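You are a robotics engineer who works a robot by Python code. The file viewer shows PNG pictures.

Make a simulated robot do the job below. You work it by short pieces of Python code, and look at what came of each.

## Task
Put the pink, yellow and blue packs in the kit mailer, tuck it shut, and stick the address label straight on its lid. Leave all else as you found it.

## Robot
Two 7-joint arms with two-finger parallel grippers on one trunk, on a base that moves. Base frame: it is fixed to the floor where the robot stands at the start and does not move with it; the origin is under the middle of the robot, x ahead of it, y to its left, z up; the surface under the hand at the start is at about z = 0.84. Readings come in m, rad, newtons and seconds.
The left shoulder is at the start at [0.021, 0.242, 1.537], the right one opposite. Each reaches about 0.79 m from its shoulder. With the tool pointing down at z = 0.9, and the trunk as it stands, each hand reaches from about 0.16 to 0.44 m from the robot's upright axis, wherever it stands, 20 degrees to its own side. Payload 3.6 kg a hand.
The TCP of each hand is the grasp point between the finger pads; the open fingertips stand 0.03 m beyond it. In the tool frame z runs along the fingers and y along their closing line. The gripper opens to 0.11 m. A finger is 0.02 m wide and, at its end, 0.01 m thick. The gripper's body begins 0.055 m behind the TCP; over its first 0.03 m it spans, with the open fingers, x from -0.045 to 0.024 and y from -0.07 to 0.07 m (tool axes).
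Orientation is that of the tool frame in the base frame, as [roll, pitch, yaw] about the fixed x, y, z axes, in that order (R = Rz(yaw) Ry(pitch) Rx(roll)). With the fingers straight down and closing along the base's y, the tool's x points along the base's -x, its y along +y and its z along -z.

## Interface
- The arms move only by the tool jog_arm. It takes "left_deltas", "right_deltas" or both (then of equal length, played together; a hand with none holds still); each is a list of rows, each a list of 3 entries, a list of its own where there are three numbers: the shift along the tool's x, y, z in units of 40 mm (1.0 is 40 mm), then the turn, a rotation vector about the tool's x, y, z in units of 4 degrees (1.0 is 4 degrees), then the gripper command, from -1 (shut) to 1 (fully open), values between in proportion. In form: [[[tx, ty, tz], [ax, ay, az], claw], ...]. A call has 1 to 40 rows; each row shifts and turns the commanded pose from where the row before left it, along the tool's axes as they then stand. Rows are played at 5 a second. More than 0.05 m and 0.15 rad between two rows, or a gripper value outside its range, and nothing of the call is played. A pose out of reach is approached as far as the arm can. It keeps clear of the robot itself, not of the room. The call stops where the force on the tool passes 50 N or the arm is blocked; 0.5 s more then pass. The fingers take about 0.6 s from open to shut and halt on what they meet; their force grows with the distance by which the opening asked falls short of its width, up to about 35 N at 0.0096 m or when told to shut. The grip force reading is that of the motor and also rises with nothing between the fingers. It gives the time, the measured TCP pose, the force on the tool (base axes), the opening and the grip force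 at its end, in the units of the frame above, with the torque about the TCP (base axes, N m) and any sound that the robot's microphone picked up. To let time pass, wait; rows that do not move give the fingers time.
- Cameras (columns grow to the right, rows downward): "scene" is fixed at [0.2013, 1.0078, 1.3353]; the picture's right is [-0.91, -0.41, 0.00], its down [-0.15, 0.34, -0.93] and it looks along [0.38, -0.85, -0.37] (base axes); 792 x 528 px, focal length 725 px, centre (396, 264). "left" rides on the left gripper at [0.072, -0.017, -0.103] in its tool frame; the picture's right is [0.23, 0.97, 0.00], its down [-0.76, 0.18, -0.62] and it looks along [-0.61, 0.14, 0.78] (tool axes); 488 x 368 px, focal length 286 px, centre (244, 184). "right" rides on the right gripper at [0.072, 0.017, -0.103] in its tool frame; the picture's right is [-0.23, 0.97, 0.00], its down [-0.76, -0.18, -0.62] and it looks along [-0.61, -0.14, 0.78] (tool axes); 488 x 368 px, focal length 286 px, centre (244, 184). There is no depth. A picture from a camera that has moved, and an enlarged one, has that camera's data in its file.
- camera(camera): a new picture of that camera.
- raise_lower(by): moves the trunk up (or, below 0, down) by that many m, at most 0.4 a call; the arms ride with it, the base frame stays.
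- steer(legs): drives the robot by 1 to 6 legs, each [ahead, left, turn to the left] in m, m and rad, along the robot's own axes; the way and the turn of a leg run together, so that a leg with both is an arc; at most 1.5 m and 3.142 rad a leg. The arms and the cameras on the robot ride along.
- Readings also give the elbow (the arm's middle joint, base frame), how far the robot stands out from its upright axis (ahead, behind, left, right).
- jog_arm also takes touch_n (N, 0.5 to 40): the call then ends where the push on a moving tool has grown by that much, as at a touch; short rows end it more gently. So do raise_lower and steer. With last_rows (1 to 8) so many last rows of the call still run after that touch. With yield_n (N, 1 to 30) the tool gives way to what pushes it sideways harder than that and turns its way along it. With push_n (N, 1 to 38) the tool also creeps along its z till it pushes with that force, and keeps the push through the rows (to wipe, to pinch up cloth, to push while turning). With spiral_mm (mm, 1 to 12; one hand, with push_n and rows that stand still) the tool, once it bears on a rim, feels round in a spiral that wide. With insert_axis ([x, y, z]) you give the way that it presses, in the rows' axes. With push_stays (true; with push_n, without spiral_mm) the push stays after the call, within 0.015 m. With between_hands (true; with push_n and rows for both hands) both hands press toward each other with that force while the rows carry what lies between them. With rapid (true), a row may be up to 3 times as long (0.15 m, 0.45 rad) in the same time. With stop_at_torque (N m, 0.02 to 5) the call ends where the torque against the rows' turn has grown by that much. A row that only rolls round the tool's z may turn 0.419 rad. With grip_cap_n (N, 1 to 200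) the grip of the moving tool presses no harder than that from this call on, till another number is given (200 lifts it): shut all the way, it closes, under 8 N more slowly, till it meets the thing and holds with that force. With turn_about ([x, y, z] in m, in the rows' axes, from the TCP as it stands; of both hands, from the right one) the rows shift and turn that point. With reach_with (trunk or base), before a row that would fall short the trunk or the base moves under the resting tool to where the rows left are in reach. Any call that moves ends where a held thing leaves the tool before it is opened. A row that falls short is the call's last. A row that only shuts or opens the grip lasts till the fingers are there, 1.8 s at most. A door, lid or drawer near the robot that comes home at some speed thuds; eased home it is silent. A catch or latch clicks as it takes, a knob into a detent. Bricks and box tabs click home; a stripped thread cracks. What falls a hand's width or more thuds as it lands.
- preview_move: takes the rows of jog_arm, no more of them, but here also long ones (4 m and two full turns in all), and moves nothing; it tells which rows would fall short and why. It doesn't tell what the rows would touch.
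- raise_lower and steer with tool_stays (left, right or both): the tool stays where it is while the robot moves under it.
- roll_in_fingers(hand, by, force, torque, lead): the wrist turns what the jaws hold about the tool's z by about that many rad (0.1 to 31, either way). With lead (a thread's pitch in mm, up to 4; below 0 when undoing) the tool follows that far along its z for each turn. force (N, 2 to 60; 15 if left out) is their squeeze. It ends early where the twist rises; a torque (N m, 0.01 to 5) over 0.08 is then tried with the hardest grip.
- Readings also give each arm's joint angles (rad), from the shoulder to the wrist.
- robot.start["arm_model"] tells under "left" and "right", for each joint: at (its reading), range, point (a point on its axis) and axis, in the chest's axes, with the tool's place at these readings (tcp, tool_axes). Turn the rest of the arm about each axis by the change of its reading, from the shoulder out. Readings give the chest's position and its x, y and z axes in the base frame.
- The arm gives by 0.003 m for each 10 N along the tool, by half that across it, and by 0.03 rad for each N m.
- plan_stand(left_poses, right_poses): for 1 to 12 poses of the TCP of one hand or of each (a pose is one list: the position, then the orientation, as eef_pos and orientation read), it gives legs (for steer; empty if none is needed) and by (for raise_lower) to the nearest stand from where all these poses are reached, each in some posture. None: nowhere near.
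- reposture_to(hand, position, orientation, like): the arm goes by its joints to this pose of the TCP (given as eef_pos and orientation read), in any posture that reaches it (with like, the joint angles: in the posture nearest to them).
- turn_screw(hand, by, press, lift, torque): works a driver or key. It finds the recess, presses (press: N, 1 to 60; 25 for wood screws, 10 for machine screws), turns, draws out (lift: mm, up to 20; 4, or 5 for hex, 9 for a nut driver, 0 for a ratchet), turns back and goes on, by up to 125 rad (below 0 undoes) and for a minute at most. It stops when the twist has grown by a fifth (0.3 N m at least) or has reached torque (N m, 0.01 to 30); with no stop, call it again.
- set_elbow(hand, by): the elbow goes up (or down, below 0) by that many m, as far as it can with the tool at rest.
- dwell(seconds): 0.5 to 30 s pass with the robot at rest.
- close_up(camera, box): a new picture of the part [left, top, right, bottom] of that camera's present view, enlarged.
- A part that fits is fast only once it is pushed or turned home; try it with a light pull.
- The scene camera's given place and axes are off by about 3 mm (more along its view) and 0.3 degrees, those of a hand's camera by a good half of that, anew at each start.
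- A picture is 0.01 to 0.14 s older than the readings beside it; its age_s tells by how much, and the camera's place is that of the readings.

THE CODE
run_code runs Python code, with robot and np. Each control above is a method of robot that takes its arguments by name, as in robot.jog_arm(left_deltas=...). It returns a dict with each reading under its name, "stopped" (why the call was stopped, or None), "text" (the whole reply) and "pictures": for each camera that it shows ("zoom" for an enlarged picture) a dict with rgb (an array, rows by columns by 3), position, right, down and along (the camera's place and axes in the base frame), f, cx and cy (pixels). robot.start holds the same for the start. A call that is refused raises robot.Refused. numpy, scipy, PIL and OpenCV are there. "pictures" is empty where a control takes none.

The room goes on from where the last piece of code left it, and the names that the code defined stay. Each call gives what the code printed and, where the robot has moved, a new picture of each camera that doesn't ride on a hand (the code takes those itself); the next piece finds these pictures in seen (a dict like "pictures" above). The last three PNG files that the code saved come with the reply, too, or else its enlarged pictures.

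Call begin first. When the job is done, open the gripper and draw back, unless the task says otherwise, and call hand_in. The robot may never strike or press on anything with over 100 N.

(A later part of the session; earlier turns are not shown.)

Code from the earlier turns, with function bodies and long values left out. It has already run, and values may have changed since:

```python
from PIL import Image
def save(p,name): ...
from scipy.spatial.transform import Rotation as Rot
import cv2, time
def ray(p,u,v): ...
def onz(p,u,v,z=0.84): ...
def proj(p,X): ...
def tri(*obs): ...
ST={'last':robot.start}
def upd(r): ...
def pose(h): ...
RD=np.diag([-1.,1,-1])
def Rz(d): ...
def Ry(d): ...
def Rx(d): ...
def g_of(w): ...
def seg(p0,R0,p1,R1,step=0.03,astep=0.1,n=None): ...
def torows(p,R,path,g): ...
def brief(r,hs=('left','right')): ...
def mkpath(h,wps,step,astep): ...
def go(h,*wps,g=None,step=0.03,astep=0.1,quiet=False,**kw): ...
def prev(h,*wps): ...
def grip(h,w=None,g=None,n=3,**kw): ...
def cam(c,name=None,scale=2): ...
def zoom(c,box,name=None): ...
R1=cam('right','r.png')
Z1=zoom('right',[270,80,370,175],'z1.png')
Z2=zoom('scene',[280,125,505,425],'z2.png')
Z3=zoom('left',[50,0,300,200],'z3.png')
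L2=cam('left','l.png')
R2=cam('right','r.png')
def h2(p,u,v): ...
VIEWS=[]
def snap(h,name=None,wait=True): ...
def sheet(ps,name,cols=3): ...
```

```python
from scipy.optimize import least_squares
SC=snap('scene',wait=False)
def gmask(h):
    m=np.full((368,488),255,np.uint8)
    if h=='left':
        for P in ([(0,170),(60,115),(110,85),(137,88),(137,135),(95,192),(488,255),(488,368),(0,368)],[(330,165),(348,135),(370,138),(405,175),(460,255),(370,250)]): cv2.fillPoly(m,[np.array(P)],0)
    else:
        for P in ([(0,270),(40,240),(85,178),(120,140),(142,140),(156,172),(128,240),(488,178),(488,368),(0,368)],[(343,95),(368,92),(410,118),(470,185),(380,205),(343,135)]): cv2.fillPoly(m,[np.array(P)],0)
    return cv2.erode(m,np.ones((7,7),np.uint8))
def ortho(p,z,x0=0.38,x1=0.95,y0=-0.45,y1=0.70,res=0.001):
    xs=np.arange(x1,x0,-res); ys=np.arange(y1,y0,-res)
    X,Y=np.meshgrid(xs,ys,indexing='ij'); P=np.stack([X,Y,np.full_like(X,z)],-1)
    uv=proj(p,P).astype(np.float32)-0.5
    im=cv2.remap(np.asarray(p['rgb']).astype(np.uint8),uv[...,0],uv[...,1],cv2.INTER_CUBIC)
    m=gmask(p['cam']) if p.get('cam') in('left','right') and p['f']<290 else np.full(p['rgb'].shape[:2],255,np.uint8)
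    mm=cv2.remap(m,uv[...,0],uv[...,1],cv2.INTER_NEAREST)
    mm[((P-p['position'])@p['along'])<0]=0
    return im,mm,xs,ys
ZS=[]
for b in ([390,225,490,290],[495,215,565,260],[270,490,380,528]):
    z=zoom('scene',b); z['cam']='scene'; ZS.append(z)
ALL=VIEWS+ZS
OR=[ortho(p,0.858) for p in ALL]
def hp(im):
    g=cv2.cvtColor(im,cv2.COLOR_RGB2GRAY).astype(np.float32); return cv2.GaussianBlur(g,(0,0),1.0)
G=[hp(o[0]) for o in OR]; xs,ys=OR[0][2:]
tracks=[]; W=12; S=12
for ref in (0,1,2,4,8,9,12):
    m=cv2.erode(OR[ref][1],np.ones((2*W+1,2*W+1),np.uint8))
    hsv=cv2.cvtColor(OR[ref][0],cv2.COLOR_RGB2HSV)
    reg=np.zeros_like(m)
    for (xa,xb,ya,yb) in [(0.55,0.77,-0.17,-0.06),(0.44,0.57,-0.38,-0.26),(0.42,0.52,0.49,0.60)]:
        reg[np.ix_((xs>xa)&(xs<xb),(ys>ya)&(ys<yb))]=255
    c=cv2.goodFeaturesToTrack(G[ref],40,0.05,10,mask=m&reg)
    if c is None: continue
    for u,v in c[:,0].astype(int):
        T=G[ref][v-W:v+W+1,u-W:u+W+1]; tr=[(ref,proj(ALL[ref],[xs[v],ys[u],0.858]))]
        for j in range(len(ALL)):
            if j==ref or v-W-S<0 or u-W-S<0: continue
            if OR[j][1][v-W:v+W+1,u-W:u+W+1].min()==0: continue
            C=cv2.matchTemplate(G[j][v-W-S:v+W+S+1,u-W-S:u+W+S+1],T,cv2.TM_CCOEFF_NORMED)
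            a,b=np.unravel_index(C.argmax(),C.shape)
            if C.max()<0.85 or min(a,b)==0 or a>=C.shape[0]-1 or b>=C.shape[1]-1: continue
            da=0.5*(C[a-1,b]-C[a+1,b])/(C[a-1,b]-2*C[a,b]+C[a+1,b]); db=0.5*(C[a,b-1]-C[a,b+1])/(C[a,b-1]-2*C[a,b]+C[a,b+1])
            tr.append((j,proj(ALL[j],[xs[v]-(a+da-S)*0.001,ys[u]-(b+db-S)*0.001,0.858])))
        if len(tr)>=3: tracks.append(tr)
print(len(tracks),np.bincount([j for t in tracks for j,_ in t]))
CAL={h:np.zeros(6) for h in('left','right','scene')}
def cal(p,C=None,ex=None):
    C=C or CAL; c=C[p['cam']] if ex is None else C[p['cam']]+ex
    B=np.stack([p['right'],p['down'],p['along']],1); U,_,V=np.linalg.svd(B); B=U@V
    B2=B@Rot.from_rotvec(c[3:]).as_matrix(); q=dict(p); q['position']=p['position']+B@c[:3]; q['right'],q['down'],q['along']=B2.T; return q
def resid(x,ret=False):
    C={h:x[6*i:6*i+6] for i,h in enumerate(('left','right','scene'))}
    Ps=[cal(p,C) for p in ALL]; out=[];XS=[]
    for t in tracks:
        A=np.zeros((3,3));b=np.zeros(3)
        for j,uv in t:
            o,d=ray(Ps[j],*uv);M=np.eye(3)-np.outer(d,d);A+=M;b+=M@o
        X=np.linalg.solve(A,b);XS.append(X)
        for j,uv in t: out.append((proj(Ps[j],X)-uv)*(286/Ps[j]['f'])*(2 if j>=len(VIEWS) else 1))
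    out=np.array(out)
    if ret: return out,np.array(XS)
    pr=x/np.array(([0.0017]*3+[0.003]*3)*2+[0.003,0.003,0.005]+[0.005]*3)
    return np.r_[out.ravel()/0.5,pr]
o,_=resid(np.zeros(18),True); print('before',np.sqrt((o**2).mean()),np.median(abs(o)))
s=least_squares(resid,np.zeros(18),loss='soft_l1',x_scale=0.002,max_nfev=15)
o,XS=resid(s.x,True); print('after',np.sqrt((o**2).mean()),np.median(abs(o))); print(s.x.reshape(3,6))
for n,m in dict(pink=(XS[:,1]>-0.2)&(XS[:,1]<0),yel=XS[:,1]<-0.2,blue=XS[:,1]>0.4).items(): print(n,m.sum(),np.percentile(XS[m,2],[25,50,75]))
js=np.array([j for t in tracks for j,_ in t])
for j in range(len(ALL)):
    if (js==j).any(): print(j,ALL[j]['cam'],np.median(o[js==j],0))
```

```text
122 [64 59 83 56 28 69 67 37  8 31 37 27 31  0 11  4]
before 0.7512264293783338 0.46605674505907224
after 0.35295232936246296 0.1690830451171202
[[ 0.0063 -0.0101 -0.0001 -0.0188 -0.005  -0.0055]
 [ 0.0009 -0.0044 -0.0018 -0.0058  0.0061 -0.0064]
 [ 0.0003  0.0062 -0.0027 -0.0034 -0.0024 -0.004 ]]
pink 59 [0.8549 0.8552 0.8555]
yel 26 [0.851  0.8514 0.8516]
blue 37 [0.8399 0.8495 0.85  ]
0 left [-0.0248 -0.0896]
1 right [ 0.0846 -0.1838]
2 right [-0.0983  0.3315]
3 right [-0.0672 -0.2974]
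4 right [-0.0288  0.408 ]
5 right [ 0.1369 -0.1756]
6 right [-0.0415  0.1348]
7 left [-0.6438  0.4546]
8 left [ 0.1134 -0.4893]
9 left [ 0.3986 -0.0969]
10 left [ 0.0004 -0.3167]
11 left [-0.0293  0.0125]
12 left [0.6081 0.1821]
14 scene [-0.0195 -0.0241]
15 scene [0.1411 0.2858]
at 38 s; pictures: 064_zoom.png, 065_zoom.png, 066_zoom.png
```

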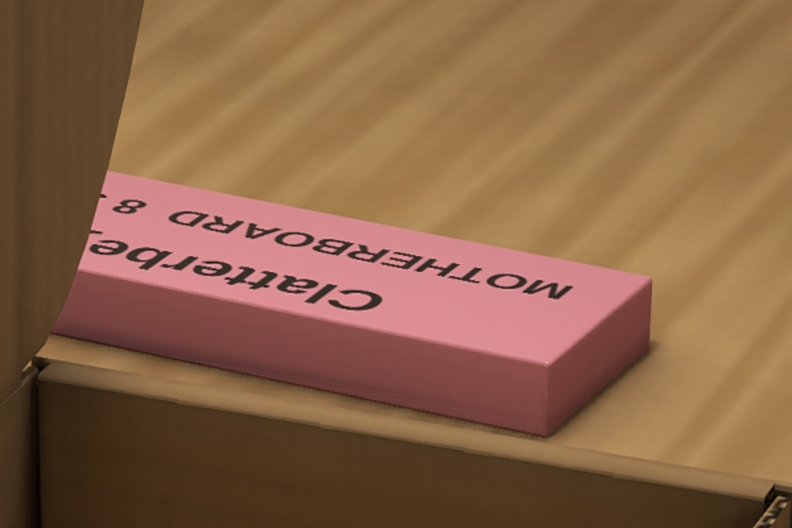

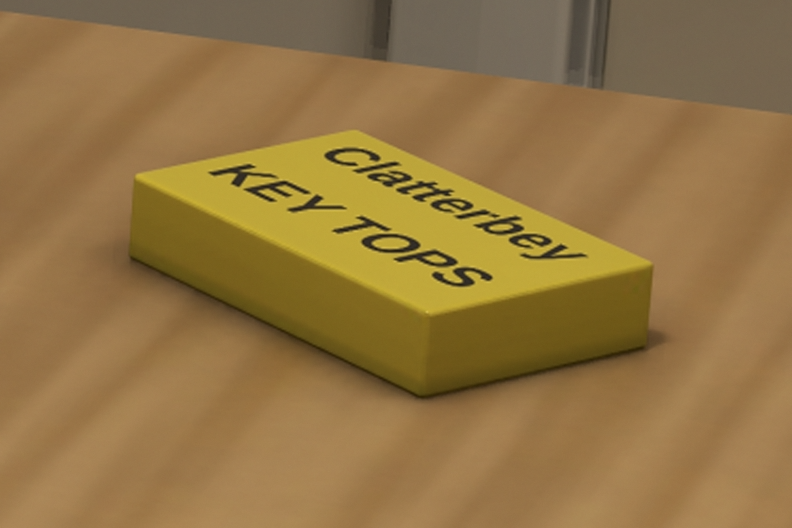

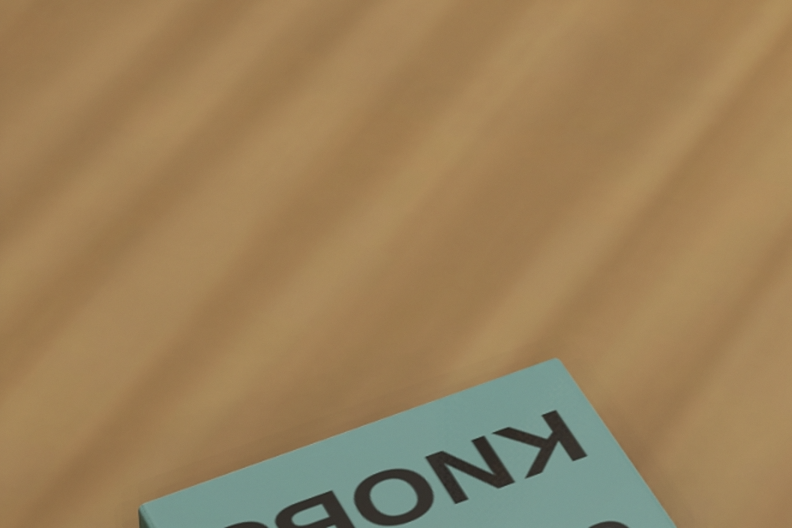

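```python
CF={h:s.x[6*i:6*i+6] for i,h in enumerate(('left','right','scene'))}
def draw(p,pts,name=None,lines=(),scale=1,col=(255,0,0),im=None):
    if im is None:
        im=np.asarray(p['rgb']).astype(np.uint8).copy()
        if scale!=1: im=cv2.resize(im,None,fx=scale,fy=scale,interpolation=cv2.INTER_CUBIC)
    for X in pts:
        u,v=proj(p,X)*scale-0.5; cv2.circle(im,(int(round(u*16)),int(round(v*16))),40,col,-1,cv2.LINE_AA,4)
    for A,B in lines:
        a=proj(p,A)*scale-0.5;b=proj(p,B)*scale-0.5
        cv2.line(im,tuple(int(round(x*16)) for x in a),tuple(int(round(x*16)) for x in b),col,1,cv2.LINE_AA,4)
    if name: Image.fromarray(im).save(name)
    return im
def zsnap(h,box,name=None):
    r=robot.close_up(camera=h,box=[int(b) for b in box]); upd(r); p=r['pictures']['zoom']; p['cam']=h
    if h!='scene': p['tcp'],p['R']=pose(h)
    if name: save(p,name)
    return p
ims=[];FZ={}
for h,bs in dict(left=[(70,70,170,145),(315,125,415,200)],right=[(80,125,180,200),(320,75,420,150)]).items():
    for k,b in enumerate(bs):
        z=zsnap(h,b); FZ[h,k]=z
        pts=[z['tcp']+z['R']@np.array([x,y,0.03]) for x in(-.01,.01) for y in(-.065,-.055,.055,.065)]
        im=draw(z,pts); im=draw(cal(z,CF),pts,col=(0,255,255),im=im); ims.append({'rgb':im})
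sheet(ims,'a.png',2)
```

```text
at 38 s; pictures: a.png
```

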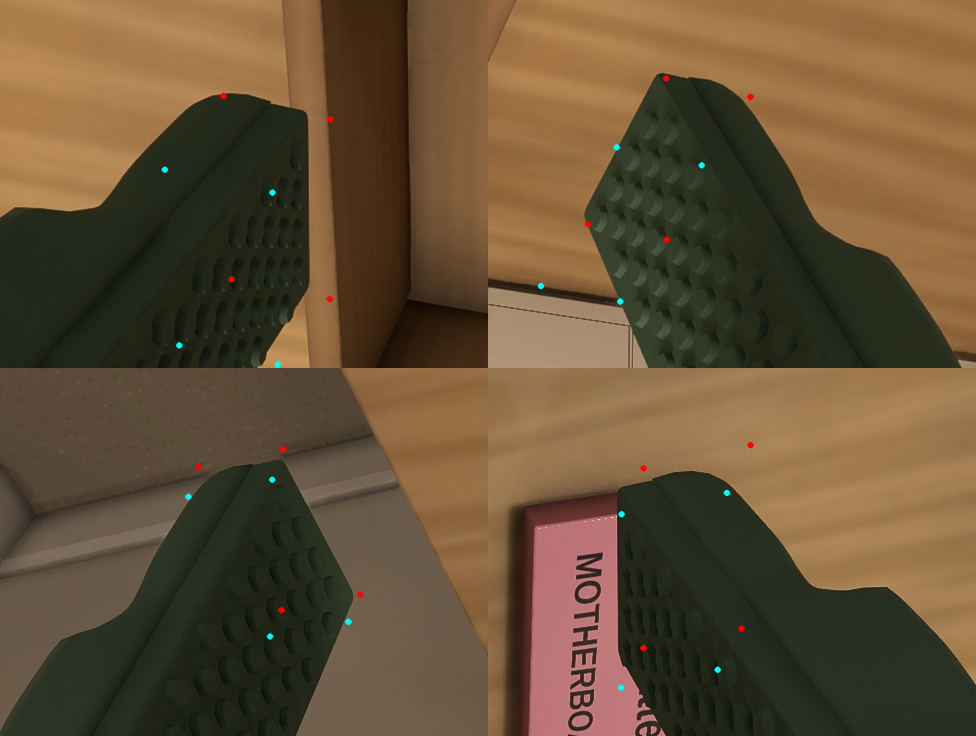

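```python
FO=[(('left',0),(307,112),(.01,-.055)),(('left',0),(309,290),(-.01,-.055)),(('left',1),(172,73),(.01,.055)),(('left',1),(96,215),(-.01,.055)),
(('right',0),(283,93),(.01,-.055)),(('right',0),(353,229),(-.01,-.055)),(('right',1),(129,120),(.01,.055)),(('right',1),(131,292),(-.01,.055))]
nV=len(VIEWS)
TI=np.array([i for i,t in enumerate(tracks) for _ in t]); TJ=np.array([j for t in tracks for j,_ in t]); UV=np.array([uv for t in tracks for _,uv in t])
def resid2(x,ret=False):
    C={h:x[6*i:6*i+6] for i,h in enumerate(('left','right','scene'))}
    E=x[21:].reshape(nV,6); fg=x[18:21]
    Ps=[cal(p,C,E[j] if j<nV else None) for j,p in enumerate(ALL)]
    O=np.array([p['position'] for p in Ps])[TJ]; B=np.array([np.stack([p['right'],p['down'],p['along']],1) for p in Ps])[TJ]
    f=np.array([p['f'] for p in Ps])[TJ]; c=np.array([[p['cx'],p['cy']] for p in Ps])[TJ]
    n=(UV-c)/f[:,None]; d=np.einsum('nij,nj->ni',B,np.c_[n,np.ones(len(n))]); d/=np.linalg.norm(d,axis=1)[:,None]
    M=np.eye(3)-d[:,:,None]*d[:,None,:]; A=np.zeros((len(tracks),3,3)); b=np.zeros((len(tracks),3))
    np.add.at(A,TI,M); np.add.at(b,TI,np.einsum('nij,nj->ni',M,O)); X=np.linalg.solve(A,b[...,None])[...,0]
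    q=np.einsum('nji,nj->ni',B,X[TI]-O); out=(q[:,:2]/q[:,2:]-n)*286*np.where(TJ>=nV,2,1)[:,None]
    fo=[]
    for k,uv,(a,bb) in FO:
        z=cal(FZ[k],C); fo.append(proj(z,z['tcp']+z['R']@np.array([a+np.sign(a)*fg[0],bb+np.sign(bb)*fg[1],0.03+fg[2]]))-uv)
    fo=np.array(fo)
    if ret: return out,X,fo
    pr=x/np.r_[([0.0017]*3+[0.003]*3)*2,[0.003,0.003,0.005],[0.005]*3,[0.0005]*3,([0.0005]*3+[0.002]*3)*nV]
    o=out.ravel()/0.3; o=np.sign(o)*np.sqrt(np.log1p(o**2))
    return np.r_[o,fo.ravel()/2,pr]
s2=least_squares(resid2,np.zeros(21+6*nV),x_scale=0.002,max_nfev=40)
o,XS,fo=resid2(s2.x,True); print(np.sqrt((o**2).mean()),np.median(abs(o))); print(s2.x[:18].reshape(3,6),s2.x[18:21]); print(fo.round(1).T); print(s2.x[21:].reshape(-1,6))
for n,m in dict(pink=(XS[:,1]>-0.2)&(XS[:,1]<0),yel=XS[:,1]<-0.2,blue=XS[:,1]>0.4).items(): print(n,m.sum(),np.percentile(XS[m,2],[25,50,75]))
print(ST['last']['text'])
```

```text
0.2310765362782789 0.028764217407756393
[[ 0.0014  0.0002  0.0019 -0.0019 -0.0005  0.0007]
 [ 0.0013 -0.0007 -0.0032 -0.0003  0.0015 -0.0026]
 [-0.0011  0.0015 -0.0006 -0.0043 -0.0005  0.0005]] [-0.0003  0.      0.    ]
[[ 0.9  0.5 -0.4 -0.7 -1.9  1.3  0.8  0.1]
 [-0.6 -1.3  0.4  1.6 -0.8  1.3  1.3 -1.7]]
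[[ 0.      0.0002 -0.0001 -0.0007 -0.     -0.001 ]
 [-0.      0.      0.0003 -0.0002  0.0005  0.0004]
 [-0.0001  0.0004 -0.0005 -0.0013 -0.0001 -0.0015]
 [ 0.0001 -0.0005  0.0007  0.0012 -0.0004 -0.001 ]
 [-0.0001 -0.0001 -0.0003  0.0008 -0.0001 -0.0007]
 [ 0.     -0.0001 -0.0001  0.0004  0.0002  0.0003]
 [ 0.0001  0.0001  0.     -0.0011  0.0002  0.0016]
 [-0.0003  0.0001  0.0002 -0.0011 -0.0023 -0.0003]
 [ 0.     -0.     -0.      0.0003  0.      0.0002]
 [ 0.0001 -0.0002 -0.0002  0.0012  0.0002  0.0004]
 [-0.0003 -0.0001  0.0001  0.0005 -0.0017 -0.0017]
 [ 0.0002  0.0002  0.0001 -0.0016  0.0018 -0.0009]
 [ 0.0002 -0.0001 -0.0002  0.0008  0.0016  0.0012]]
pink 59 [0.8548 0.855  0.8551]
yel 26 [0.8536 0.8536 0.8537]
blue 37 [0.8521 0.8553 0.8555]
time_s: 38.0
left_eef_pos: [0.4178, 0.2005, 1.1309]
left_orientation: [-3.138, 0.088, 3.137]
left_force: [-1.5, -0.4, -0.3]
left_mean force: [-0.01, -0.44, 0.01]
left_torque: [-0.02, 0.01, -0.01]
left_grip_width: 0.1101
left_grasp_force: 0.0
left_joint angles: [0.503, 0.522, -0.757, 1.716, 1.34, -2.04, 1.407]
left_elbow: [0.1729, 0.382, 1.2988]
right_eef_pos: [0.4213, -0.2502, 1.2013]
right_orientation: [-3.14, 0.002, 3.137]
right_force: [0.0, -0.4, 0.6]
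right_mean force: [-0.4, -0.03, -0.16]
right_torque: [0.01, -0.01, 0.01]
right_grip_width: 0.1099
right_grasp_force: 0.1
right_joint angles: [1.696, 0.756, -2.215, 1.777, -1.922, 1.182, -2.461]
right_elbow: [0.2645, -0.4383, 1.5444]
trunk travel left (down, up): [-0.645, 0.118]
robot x, y, heading: [0.0027, 0.0013, -0.001]
stands out: [0.479, 0.284, 0.457, 0.517]
chest position: [0.0023, -0.0005, 1.5317]
chest axes: [[1.0, 0.0, -0.0036], [0.0, 1.0, -0.0001], [0.0036, 0.0001, 1.0]]
at 38 s; pictures: none, as the robot has not moved
```

```python
CAL={h:s2.x[6*i:6*i+6] for i,h in enumerate(('left','right','scene'))}
VC=[cal(p,CAL,s2.x[21:].reshape(-1,6)[j]) for j,p in enumerate(VIEWS)]
_snap=snap; _zsnap=zsnap
def snap(h,name=None,wait=True): return cal(_snap(h,name,wait))
def zsnap(h,box,name=None): return cal(_zsnap(h,box,name))
def colmask(im,c):
    hsv=cv2.cvtColor(im,cv2.COLOR_RGB2HSV).astype(int); H,S_,V=hsv[...,0],hsv[...,1],hsv[...,2]
    if c=='pink': m=((H>165)|(H<3))&(S_>50)&(V>150)
    if c=='yel': m=(H>21)&(H<35)&(S_>150)&(V>130)
    if c=='blue': m=(H>55)&(H<100)&(S_>30)&(V>115)
    return m.astype(np.uint8)
def findpack(p,c,z):
    im,mm,xs,ys=ortho(p,z,res=0.0005)
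    m=colmask(im,c)&(mm>0); m=cv2.morphologyEx(m,cv2.MORPH_CLOSE,np.ones((7,7),np.uint8))
    cs=cv2.findContours(m,cv2.RETR_EXTERNAL,cv2.CHAIN_APPROX_NONE)[0]; cn=max(cs,key=cv2.contourArea)[:,0]
    P=np.c_[xs[cn[:,1]],ys[cn[:,0]]].astype(np.float32)*1000
    (cx,cy),(w,h),a=cv2.minAreaRect(P)
    if w<h: w,h,a=h,w,a+90
    a=(a+90)%180-90
    print(c,'c=%.1f %.1f size %.1f x %.1f long axis %.1f deg'%(cx,cy,w,h,a)); return np.array([cx,cy])/1000,a
for j in (1,2,6): findpack(VC[j],'pink',0.855)
for j in (3,4): findpack(VC[j],'yel',0.8536)
for j in (0,7,9,10): findpack(VC[j],'blue',0.855)
ZA=zsnap('left',[110,10,350,200],'z1.png')
ZB=zsnap('scene',[290,250,500,420],'z2.png')
ZC=zsnap('scene',[280,125,440,300],'z3.png')
```

```text
pink c=659.8 -117.1 size 174.1 x 57.1 long axis -4.3 deg
pink c=659.8 -117.0 size 173.6 x 57.0 long axis -4.2 deg
pink c=659.4 -117.1 size 174.0 x 57.2 long axis -4.3 deg
yel c=515.0 -319.6 size 80.2 x 50.8 long axis -36.0 deg
yel c=514.7 -319.9 size 80.1 x 50.0 long axis -35.7 deg
blue c=474.7 548.9 size 57.9 x 43.9 long axis 52.8 deg
blue c=474.5 549.7 size 58.9 x 43.5 long axis 52.9 deg
blue c=474.0 550.7 size 59.0 x 43.5 long axis 52.9 deg
blue c=474.5 549.5 size 58.3 x 42.8 long axis 53.1 deg
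at 38 s; pictures: z1.png, z2.png, z3.png
```

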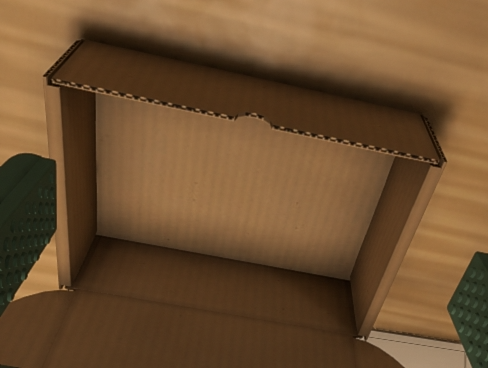

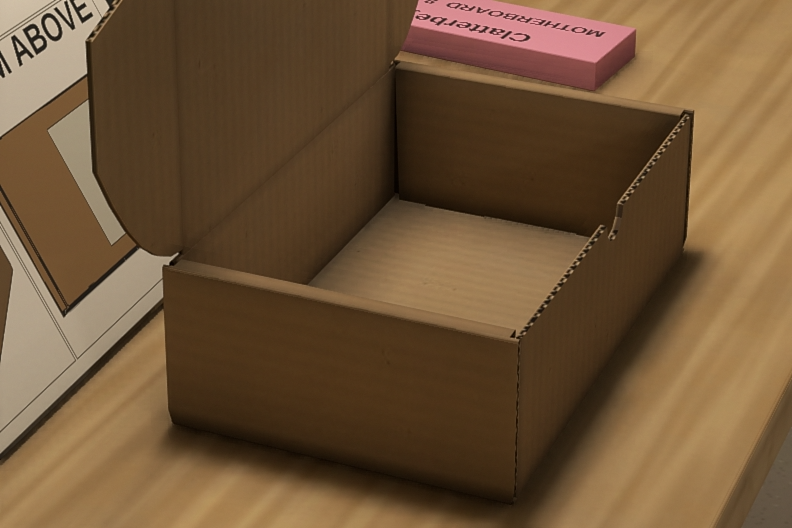

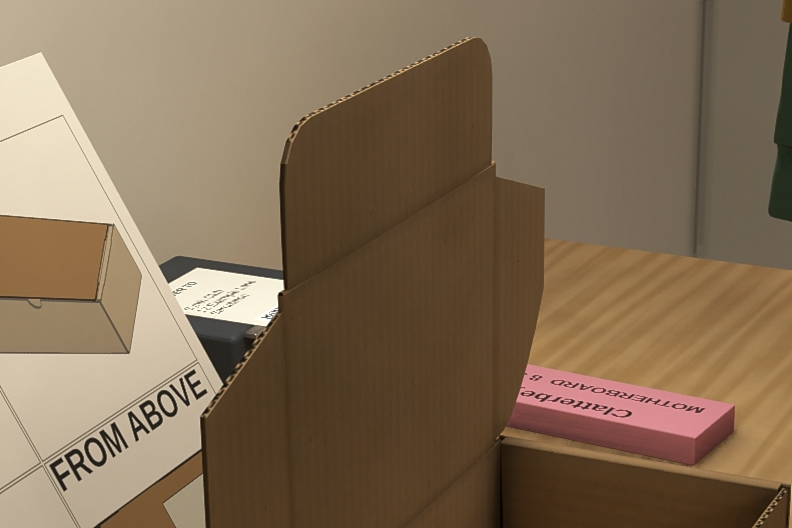

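```python
print('FL top outer',tri((ZA,446,163),(ZB,519,338)))
print('FR top outer',tri((ZA,45,76),(ZB,693,111)))
print('FR bot',tri((ZA,81,40),(ZB,686,246)))
print('FL bot',tri((ZA,425,113),(ZB,515,502)))
print('BR floor inner',tri((ZA,97,236),(ZB,399,199)))
print('BL top outer',tri((ZA,367,337),(ZB,164,267)))
print('BL top inner',tri((ZA,356,335),(ZB,182,261)))
print('BR top inner',tri((ZA,71,286),(ZB,396,68)))
go('left',([0.42,0.20,1.12],Ry(-40)@RD))
L3=snap('left','l.png')
```

```text
FL top outer (array([0.4666, 0.3135, 0.9121]), [array([-0.1,  0.5]), array([0.7, 0.4])])
FR top outer (array([0.4714, 0.0807, 0.9107]), [array([0. , 0.7]), array([0.7, 0.3])])
FR bot (array([0.4718, 0.0813, 0.841 ]), [array([-0. , -0.6]), array([-0.7, -0.3])])
FL bot (array([0.4662, 0.3135, 0.8394]), [array([-0.3,  1.2]), array([1.9, 0.9])])
BR floor inner (array([0.6173, 0.0935, 0.8432]), [array([ 0.2, -2.2]), array([-2.8, -2.4])])
BL top outer (array([0.6167, 0.3175, 0.9106]), [array([-0.3,  1.9]), array([2.6, 2.7])])
BL top inner (array([0.6149, 0.3081, 0.9104]), [array([-0.,  0.]), array([0., 0.])])
BR top inner (array([0.6181, 0.0916, 0.9114]), [array([-0. ,  0.1]), array([0.2, 0.2])])
t=39.9 stopped=None
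  left p=[0.4215, 0.2023, 1.121] o=[-180.    40.  -179.7] F=[0.8, 0.5, -1.0] T=[-0.02, 0.01, -0.02] w=0.1101 gf=0.1
  | left joints allow a turn about the tool's z of: [5.585, -2.094]
at 40 s; pictures: scene, l.png
```

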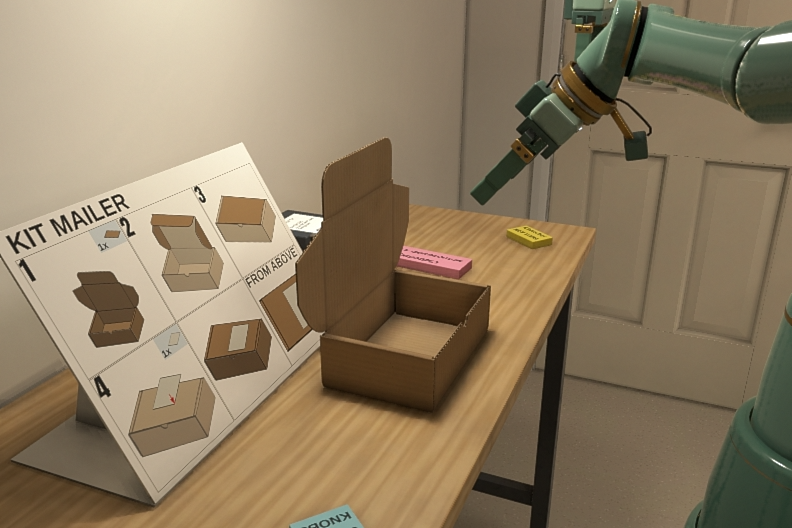

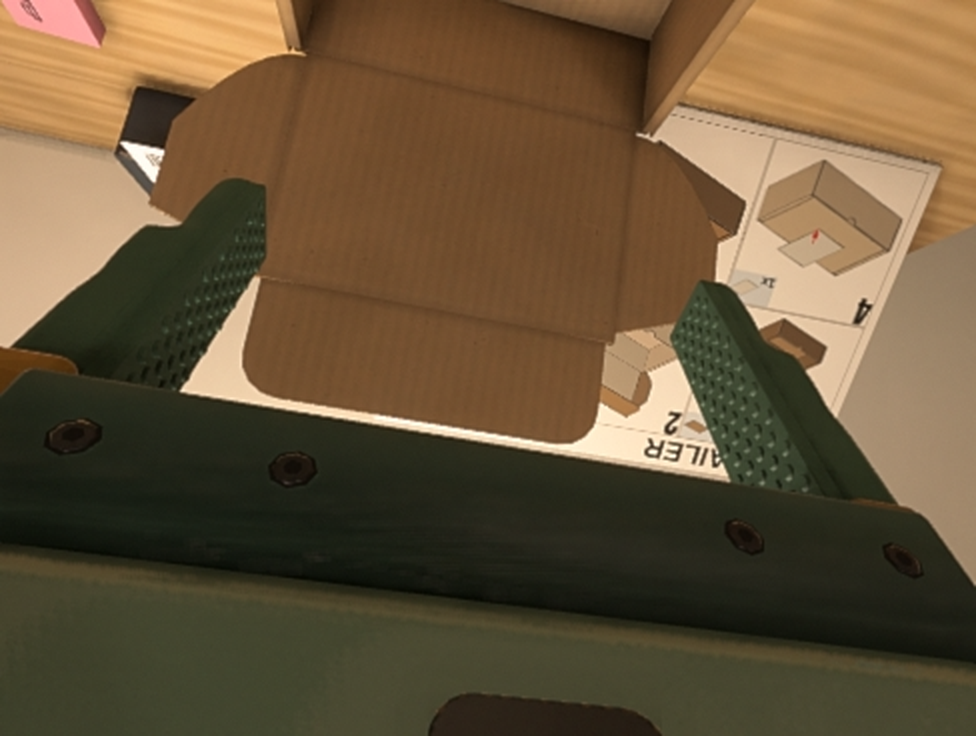

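```python
print('lid top left corner',tri((ZC,280,295),h2(L3,614,343)))
print('lid top right corner',tri((ZC,495,163),h2(L3,258,277)))
print('wing R tip',tri((ZC,545,188),h2(L3,150,203)))
print('wing R low',tri((ZC,542,290),h2(L3,171,122)))
print('wing L low',tri((ZB,94,172),h2(L3,718,245)))
L1c=dict(Z3);L1c['cam']='left';L1c=cal(L1c)
print('wing L tip',tri((ZC,202,417),(L1c,436,284)))
print('flap top',tri((ZC,283,160),h2(L3,597,412)),tri((ZC,470,38),h2(L3,275,398)))
def rect(p,O,ea,eb,ra,rb,res=0.0005):
    A,B=np.meshgrid(np.arange(*ra,res),np.arange(*rb,res))
    P=np.array(O)+A[...,None]*np.array(ea)+B[...,None]*np.array(eb)
    uv=proj(p,P).astype(np.float32)-0.5
    im=cv2.remap(np.asarray(p['rgb']).astype(np.uint8),uv[...,0],uv[...,1],cv2.INTER_CUBIC)
    return im
def grid(im,ra,rb,res=0.0005,st=0.02,sa=1,sb=1):
    im=im.copy()
    for a in np.arange(np.ceil(ra[0]/st)*st,ra[1],st):
        x=int(round((a-ra[0])/res)); im[::4,min(x,im.shape[1]-1)]=(0,255,255); cv2.putText(im,'%d'%round(sa*a*1000),(x+2,12),0,0.4,(255,255,255),1)
    for b in np.arange(np.ceil(rb[0]/st)*st,rb[1],st):
        y=int(round((b-rb[0])/res)); im[min(y,im.shape[0]-1),::4]=(0,255,255); cv2.putText(im,'%d'%round(sb*b*1000),(2,y-2),0,0.4,(255,255,255),1)
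    return im
ev=Rz(1.2)@[0,1,0]; eu=Rz(1.2)@[1,0,0]
ra=(-0.2,0.2); rb=(-0.24,0.03)
Image.fromarray(grid(rect(L3,[0.617,0.2,0.911],-ev,[0,0,-1],ra,rb),ra,rb,sa=-1,sb=-1)).save('a.png')
```

```text
lid top left corner (array([0.6153, 0.3069, 1.0563]), [array([0.5, 1.9]), array([-0.2,  0.6])])
lid top right corner (array([0.6176, 0.0999, 1.0573]), [array([0.1, 1. ]), array([-0.2,  0.4])])
wing R tip (array([0.6194, 0.0354, 1.0275]), [array([0.3, 1.8]), array([-0.3,  0.8])])
wing R low (array([0.6224, 0.0325, 0.974 ]), [array([-0.4, -1.3]), array([ 0.2, -0.6])])
wing L low (array([0.6147, 0.3698, 0.9774]), [array([-0.6, -1.3]), array([ 0.2, -0.4])])
wing L tip (array([0.614 , 0.3689, 1.0282]), [array([1.4, 1.4]), array([-0.1,  0.9])])
flap top (array([0.6152, 0.2997, 1.1041]), [array([ 2.1, 14.1]), array([-1.6,  4.4])]) (array([0.6196, 0.1225, 1.1211]), [array([-0. ,  0.8]), array([-0.1,  0.3])])
at 40 s; pictures: a.png
```

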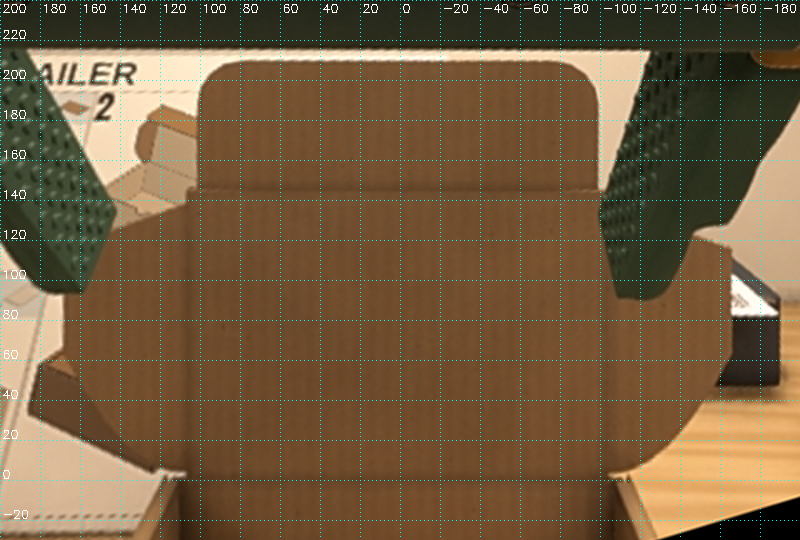

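```python
def P6(p,R): return [float(x) for x in p]+[float(x) for x in Rot.from_matrix(R).as_euler('xyz')]
go('left',([0.40,0.40,1.12],RD))
r=robot.plan_stand(right_poses=[P6([0.66,-0.117,0.87],Rz(-4.3)@RD),P6([0.535,0.198,0.875],Rz(-88.8)@RD),P6([0.515,-0.32,0.87],Rz(54)@RD),P6([0.525,0.163,0.875],RD)],left_poses=[P6([0.4745,0.55,0.87],Rz(-37)@RD),P6([0.525,0.25,0.875],RD)])
print(r['text'])
prev('right',([0.66,-0.117,1.0],Rz(-4.3)@RD),([0.66,-0.117,0.87],Rz(-4.3)@RD))
```

```text
t=42.5 stopped=None
  left p=[0.3986, 0.4015, 1.1202] o=[180.    0.2 180. ] F=[0.8, 0.6, -0.2] T=[-0.01, 0.01, 0.0] w=0.1101 gf=0.1
  | left joints allow a turn about the tool's z of: [3.84, -2.094]
legs: [[0.15, 0.15, 0.0]]
by: -0.3
right hand would fall short: row 3, 4, 5, 6, 7 (row 3: joint 7 at its end (1 is at the shoulder); short by 0.011 m and 0.0 rad; the last pose is in reach with the trunk moved by -0.5 m; with reach_with the robot looks for a place from which the rows are in reach)
at 43 s; pictures: scene
```

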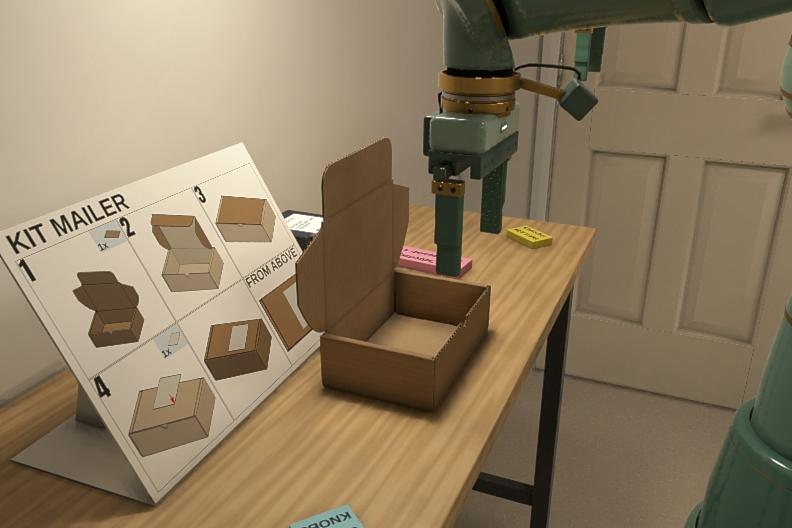

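```python
r=upd(robot.raise_lower(by=-0.25,tool_stays='both')); print(r['text'])
AM=robot.start['arm_model']
def chest(r=None):
    r=r or ST['last']; A=np.array(r['chest axes']); U,_,V=np.linalg.svd(A); return np.array(r['chest position']),(U@V).T
def fk(h,q,ch=None):
    m=AM[h]; c,C=ch or chest()
    R=np.eye(3);t=np.zeros(3);pts=[];axs=[]
    for i in range(7):
        a=np.array(m['axis'][i]);a=a/np.linalg.norm(a);p=np.array(m['point'][i])
        pts.append(c+C@(R@p+t)); axs.append(C@R@a)
        Ri=Rot.from_rotvec(a*(q[i]-m['at'][i])).as_matrix()
        t=R@(p-Ri@p)+t; R=R@Ri
    return c+C@(R@np.array(m['tcp'])+t), C@R@np.array(m['tool_axes']).T, np.array(pts), np.array(axs)
for h in('left','right'):
    p,R,pts,_=fk(h,r[h+'_joint angles']); print(p,pose(h)[0],np.degrees(Rot.from_matrix(R.T@pose(h)[1]).as_rotvec()),pts[3])
```

```text
time_s: 46.6
left_eef_pos: [0.3983, 0.4014, 1.1207]
left_orientation: [3.141, 0.004, 3.141]
left_force: [0.5, -0.1, 0.1]
left_torque: [-0.01, 0.0, -0.02]
left_grip_width: 0.1101
left_grasp_force: 0.0
left_joint angles: [1.03, 1.265, -0.745, 1.95, 2.356, -2.342, 1.468]
left_elbow: [0.1523, 0.5321, 1.2322]
right_eef_pos: [0.422, -0.2504, 1.2019]
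right_orientation: [-3.14, 0.002, 3.137]
right_force: [0.0, -0.1, 0.3]
right_torque: [-0.01, 0.0, 0.04]
right_grip_width: 0.1099
right_grasp_force: 0.1
right_joint angles: [2.347, 0.866, -2.108, 1.932, -1.695, 1.747, -2.756]
right_elbow: [0.2264, -0.4618, 1.4147]
trunk travel left (down, up): [-0.395, 0.368]
robot x, y, heading: [0.0027, 0.0013, -0.001]
stands out: [0.474, 0.284, 0.606, 0.538]
chest position: [0.0269, 0.0009, 1.283]
chest axes: [[0.9971, 0.0, -0.0755], [0.0, 1.0, -0.0001], [0.0755, 0.0001, 0.9971]]
[0.3971 0.4017 1.121 ] [0.3983 0.4014 1.1207] [ 0.0475 -0.0228  0.0231] [0.1509 0.5339 1.2341]
[ 0.4208 -0.2503  1.2006] [ 0.422  -0.2504  1.2019] [0.018  0.0013 0.0453] [ 0.225  -0.4625  1.413 ]
at 47 s; pictures: scene
```

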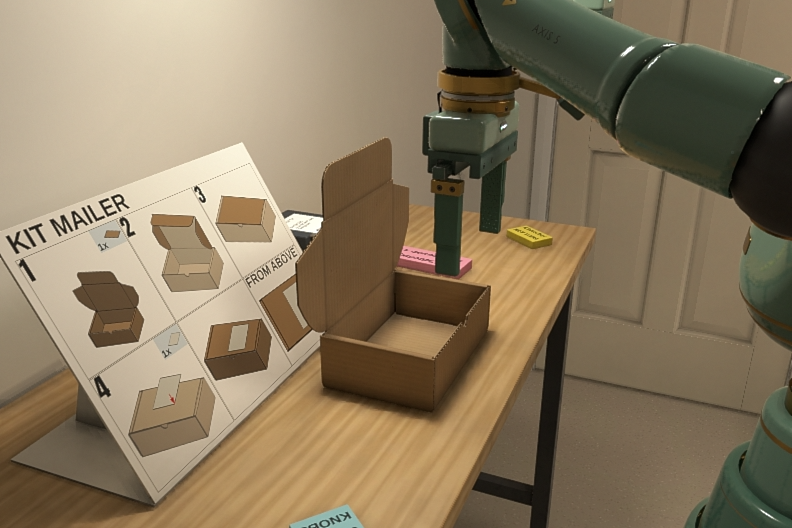

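```python
def ik(h,p,R,q0=None,ch=None,it=80,center=0.02):
    rg=np.array(AM[h]['range']); q=np.array(ST['last'][h+'_joint angles'] if q0 is None else q0,float); mid=rg.mean(1); half=(rg[:,1]-rg[:,0])/2
    for k in range(it):
        x,X,pts,ax=fk(h,q,ch); e=np.r_[np.array(p)-x,0.3*Rot.from_matrix(R@X.T).as_rotvec()]
        J=np.vstack([np.cross(ax,x-pts).T,0.3*ax.T]); Jp=J.T@np.linalg.inv(J@J.T+1e-4*np.eye(6))
        dq=Jp@e
        if k<it-15: dq+=(np.eye(7)-Jp@J)@(-center*5*((q-mid)/half)**5)
        dq*=min(1,0.3/(abs(dq).max()+1e-9)); q=np.clip(q+dq,rg[:,0],rg[:,1])
    x,X,pts,ax=fk(h,q,ch); e=np.r_[np.array(p)-x,0.3*Rot.from_matrix(R@X.T).as_rotvec()]
    return q,np.linalg.norm(e),np.min(np.minimum(q-rg[:,0],rg[:,1]-q)),pts
r=upd(robot.steer(legs=[[0.12,0.05,0]],tool_stays='left')); print(r['text'])
```

```text
time_s: 49.9
left_eef_pos: [0.4019, 0.4021, 1.1204]
left_orientation: [3.141, 0.004, -3.14]
left_force: [0.0, -1.1, -0.4]
left_torque: [0.0, 0.02, 0.0]
left_grip_width: 0.1101
left_grasp_force: 0.1
left_joint angles: [0.916, 1.588, -0.724, 2.461, 2.328, -2.002, 1.543]
left_elbow: [0.195, 0.6019, 1.2883]
right_eef_pos: [0.547, -0.2001, 1.1996]
right_orientation: [-3.14, 0.002, 3.139]
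right_force: [-0.6, 0.5, 0.3]
right_torque: [-0.01, -0.02, 0.02]
right_grip_width: 0.1099
right_grasp_force: 0.0
right_joint angles: [2.346, 0.866, -2.11, 1.932, -1.695, 1.745, -2.754]
right_elbow: [0.3515, -0.415, 1.4116]
trunk travel left (down, up): [-0.397, 0.366]
robot x, y, heading: [0.1271, 0.0493, 0.006]
stands out: [0.474, 0.305, 0.62, 0.539]
chest position: [0.1518, 0.0505, 1.2837]
chest axes: [[0.9972, 0.001, -0.0748], [-0.001, 1.0, 0.0001], [0.0748, 0.0, 0.9972]]
at 50 s; pictures: scene
```

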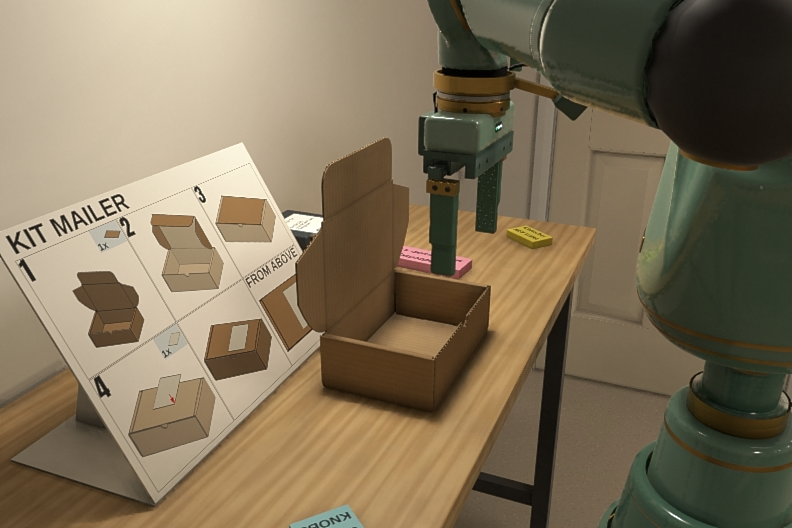

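```python
qm=[0.9,1.0,-0.745,1.6,2.0,-2.0,1.4]
for q0 in (qm,None):
  q=q0
  for p,R in [([0.60,-0.17,1.1],RD),([0.66,-0.117,0.87],Rz(-4.3)@RD),([0.535,0.198,1.0],Rz(-88.8)@RD),([0.535,0.198,0.875],Rz(-88.8)@RD),([0.535,0.198,0.875],Rz(91.2)@RD),([0.515,-0.32,0.87],Rz(54)@RD),([0.525,0.163,0.875],RD)]:
    q,e,m,pts=ik('right',p,R,q); print(q.round(2),round(e,4),round(m,2),pts[3].round(2))
  print()
```

```text
[ 1.63  0.78 -1.53  1.75  2.21 -1.96  1.61] 0.0 0.65 [ 0.41 -0.39  1.28]
[ 1.1   0.38 -1.34  1.1   1.6  -1.63  1.28] 0.0 0.78 [ 0.43 -0.28  1.13]
[ 1.96 -0.4  -2.38  1.13  2.68 -1.09  3.  ] 0.0457 0.0 [ 0.44 -0.05  1.35]
[ 1.45 -0.4  -2.28  0.81  2.21 -1.19  3.  ] 0.0436 0.0 [ 0.44 -0.05  1.21]
[ 1.08 -0.36 -1.52  0.8   1.51 -1.66  0.11] 0.0 0.04 [ 0.41 -0.05  1.13]
[ 0.85  1.13 -1.28  1.75  1.56 -1.43  0.12] 0.0 0.76 [ 0.29 -0.46  1.17]
[ 1.03 -0.2  -1.47  1.07  1.48 -1.77  1.82] 0.0 0.21 [ 0.42 -0.1   1.11]

[ 1.94  0.75 -1.95  1.75 -1.88  1.63 -2.68] 0.0 0.32 [ 0.41 -0.38  1.34]
[ 1.41  0.36 -1.95  1.1  -1.92  1.25 -2.62] 0.0 0.38 [ 0.46 -0.27  1.2 ]
[ 1.58 -0.29 -1.82  1.11 -2.    1.6  -0.66] 0.0 0.11 [ 0.46 -0.07  1.26]
[ 1.26 -0.38 -1.88  0.8  -2.14  1.44 -0.74] 0.0 0.02 [ 0.43 -0.05  1.17]
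[ 1.44 -0.4  -2.24  0.83 -1.63  1.2  -3.  ] 0.254 0.0 [ 0.44 -0.05  1.21]
[ 1.84  0.88 -2.57  1.75 -1.75  0.72 -3.  ] 0.1548 0.0 [ 0.38 -0.42  1.3 ]
[ 1.34 -0.24 -1.96  1.07 -2.09  1.37 -2.13] 0.0 0.16 [ 0.45 -0.09  1.18]
at 50 s; pictures: none, as the robot has not moved
```

```python
go('left',([0.45,0.45,1.15],RD),quiet=True)
go('right',([0.52,-0.30,1.2],RD),quiet=True)
r=upd(robot.steer(legs=[[0.0,0.12,-0.006]])); brief(r); print(r['robot x, y, heading'],r['chest position'])
q,e,m,pts=ik('right',[0.56,-0.2,1.15],RD,qm); print(q,e,m)
r=upd(robot.reposture_to(hand='right',position=[0.56,-0.2,1.15],orientation=P6([0,0,0],RD)[3:],like=[float(x) for x in q])); brief(r); print(r['right_joint angles'])
```

```text
t=54.2 stopped=None
  left p=[0.4541, 0.5663, 1.1503] o=[180.    0.2 179.6] F=[0.1, 0.1, 0.5] T=[0.0, 0.01, 0.02] w=0.1101 gf=0.0
  right p=[0.5155, -0.1827, 1.2013] o=[-179.7    0.2  179.3] F=[1.5, -0.6, -0.2] T=[-0.03, 0.01, -0.01] w=0.1099 gf=0.0
[0.1261, 0.1674, -0.005] [0.1519, 0.1708, 1.2837]
[ 1.738   1.1732 -1.5045  1.8204  2.3686 -2.113   1.3716] 8.22781620565539e-16 0.4937746715048008
t=59.5 stopped=None
  left p=[0.4561, 0.5642, 1.1499] o=[180.    0.2 179.6] F=[-0.4, 0.3, 0.2] T=[0.01, 0.0, 0.01] w=0.1101 gf=0.0
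  right p=[0.5595, -0.2005, 1.1517] o=[-179.9    0.1  179.7] F=[-0.3, -0.9, -0.8] T=[-0.01, 0.0, 0.0] w=0.1099 gf=0.0
[1.796, 1.173, -1.552, 1.827, 2.386, -2.11, 1.381]
at 59 s; pictures: scene
```

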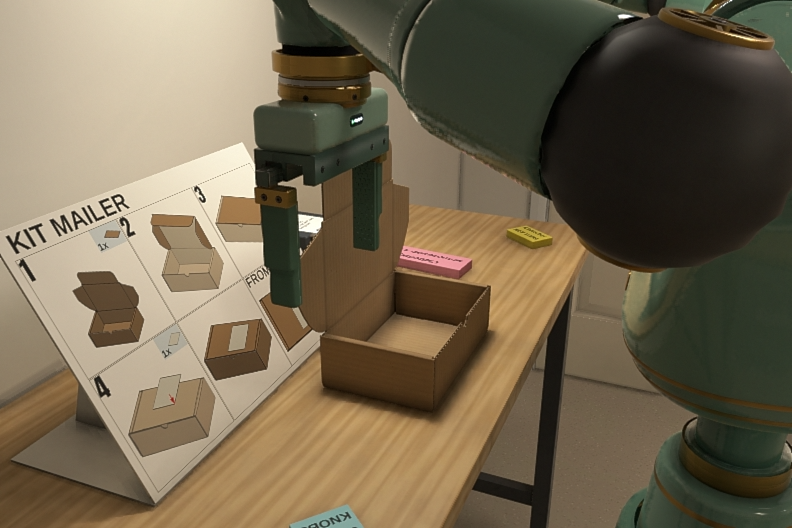

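```python
go('right',([0.60,-0.11,1.02],Ry(-15)@RD))
RA=snap('right','r.png'); findpack(RA,'pink',0.855)
go('right',([0.66,-0.117,0.95],Rz(-4.3)@RD),g=g_of(0.085))
RB=snap('right','r2.png')
```

```text
t=61.1 stopped=None
  right p=[0.601, -0.1094, 1.0181] o=[ 179.9   14.7 -179.7] F=[0.1, -0.7, -0.2] T=[0.0, -0.01, 0.05] w=0.1099 gf=0.1
  | right joints allow a turn about the tool's z of: [1.571, -4.363]
pink c=669.0 -117.2 size 158.8 x 57.5 long axis -4.3 deg
t=62.8 stopped=None
  right p=[0.6597, -0.1161, 0.9491] o=[179.7  -0.3 175.8] F=[-0.4, -0.1, -0.8] T=[0.01, 0.02, 0.03] w=0.0849 gf=0.0
  | right joints allow a turn about the tool's z of: [1.92, -4.189]
at 63 s; pictures: scene, r.png, r2.png
```

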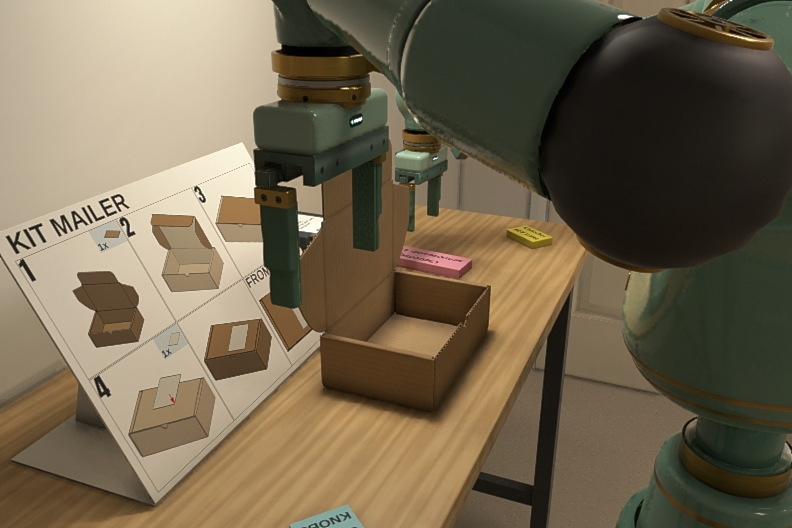

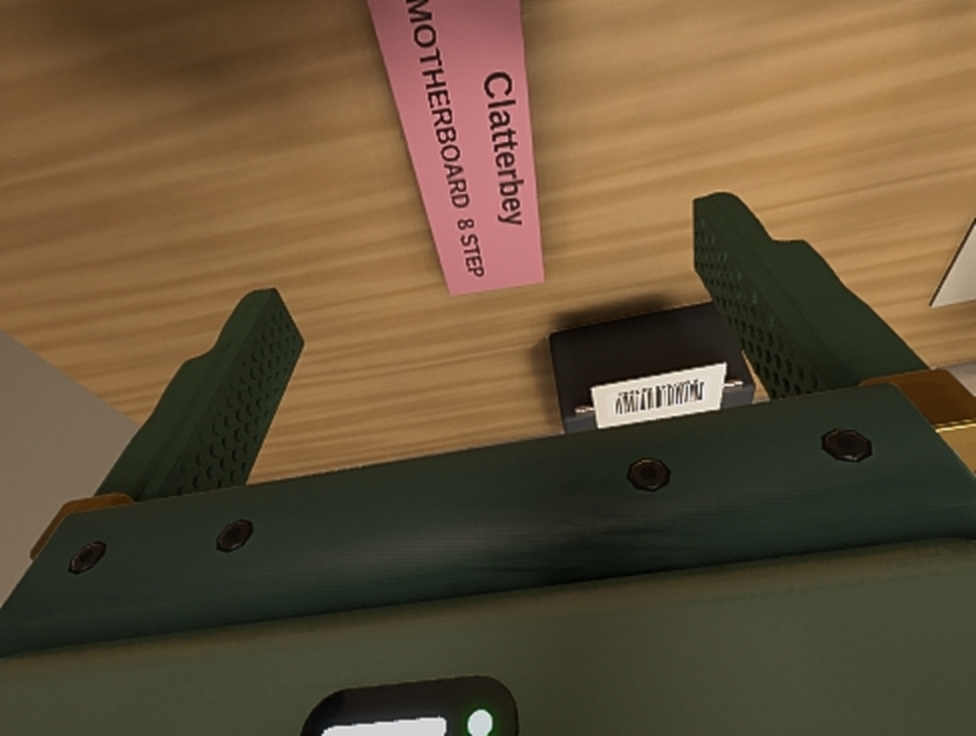

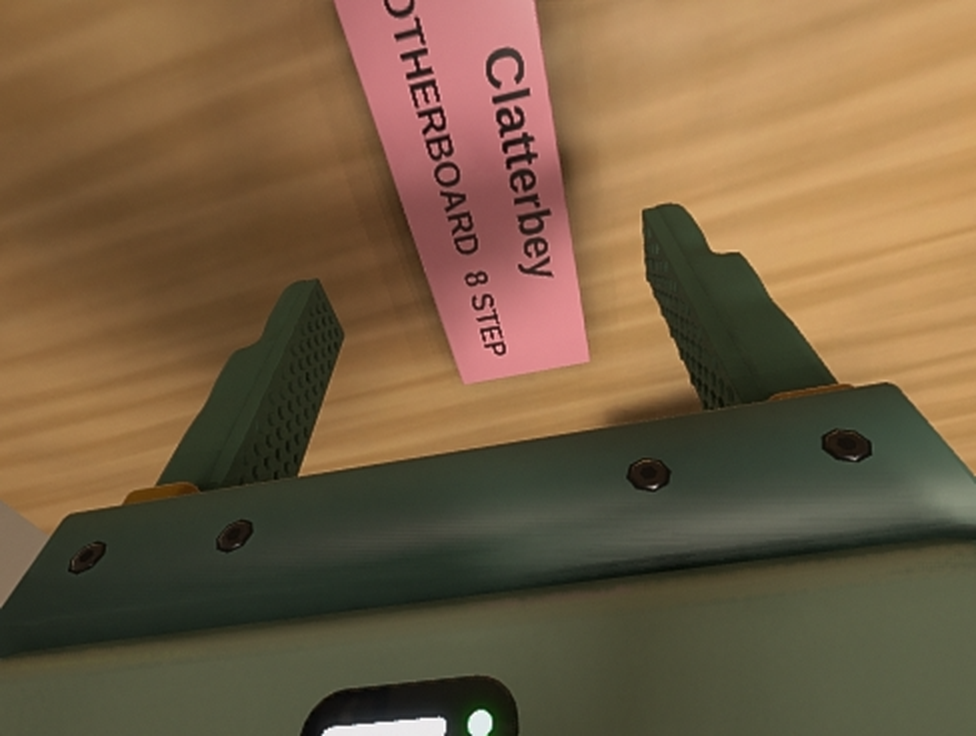

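```python
go('right',([0.6597,-0.117,0.90],Rz(-4.3)@RD),quiet=True)
go('right',([0.6597,-0.117,0.8725],Rz(-4.3)@RD),touch_n=5)
grip('right',g=-1,n=6,grip_cap_n=20)
go('right',([0.64,-0.117,0.97],Rz(-4.3)@RD),step=0.015)
r=upd(robot.dwell(seconds=1)); print(r['right_mean force'])
RB=snap('right','r2.png')
prev('right',([0.52,0.0,1.0],Rz(45)@RD),([0.52,0.05,1.0],Rz(91.2)@RD),([0.52,0.198,1.0],Rz(91.2)@RD),([0.533,0.198,0.875],Rz(91.2)@RD))
```

```text
t=65.7 stopped=None
  right p=[0.6591, -0.1195, 0.874] o=[-179.9    0.   175.7] F=[0.8, -0.4, 0.3] T=[0.03, -0.02, 0.0] w=0.0849 gf=0.1
  | right joints allow a turn about the tool's z of: [1.92, -4.014]
t=68.7 stopped=None
  right p=[0.659, -0.1194, 0.8745] o=[179.9   0.2 175.8] F=[0.1, 0.7, 0.7] T=[-0.04, 0.12, -0.01] w=0.0565 gf=20.0
  | left_mean force: [0.08, 0.03, -0.03]
  | right_mean force: [0.05, -0.09, 0.34]
  | right joints allow a turn about the tool's z of: [1.92, -4.014]
t=70.5 stopped=None
  right p=[0.6404, -0.1136, 0.9658] o=[-180.     0.1  175.7] F=[-0.3, 0.7, -1.5] T=[0.01, 0.0, 0.01] w=0.0565 gf=19.9
  | right joints allow a turn about the tool's z of: [1.745, -4.363]
[0.18, -0.09, -0.72]
every row is in reach
at 72 s; pictures: scene, r2.png
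```

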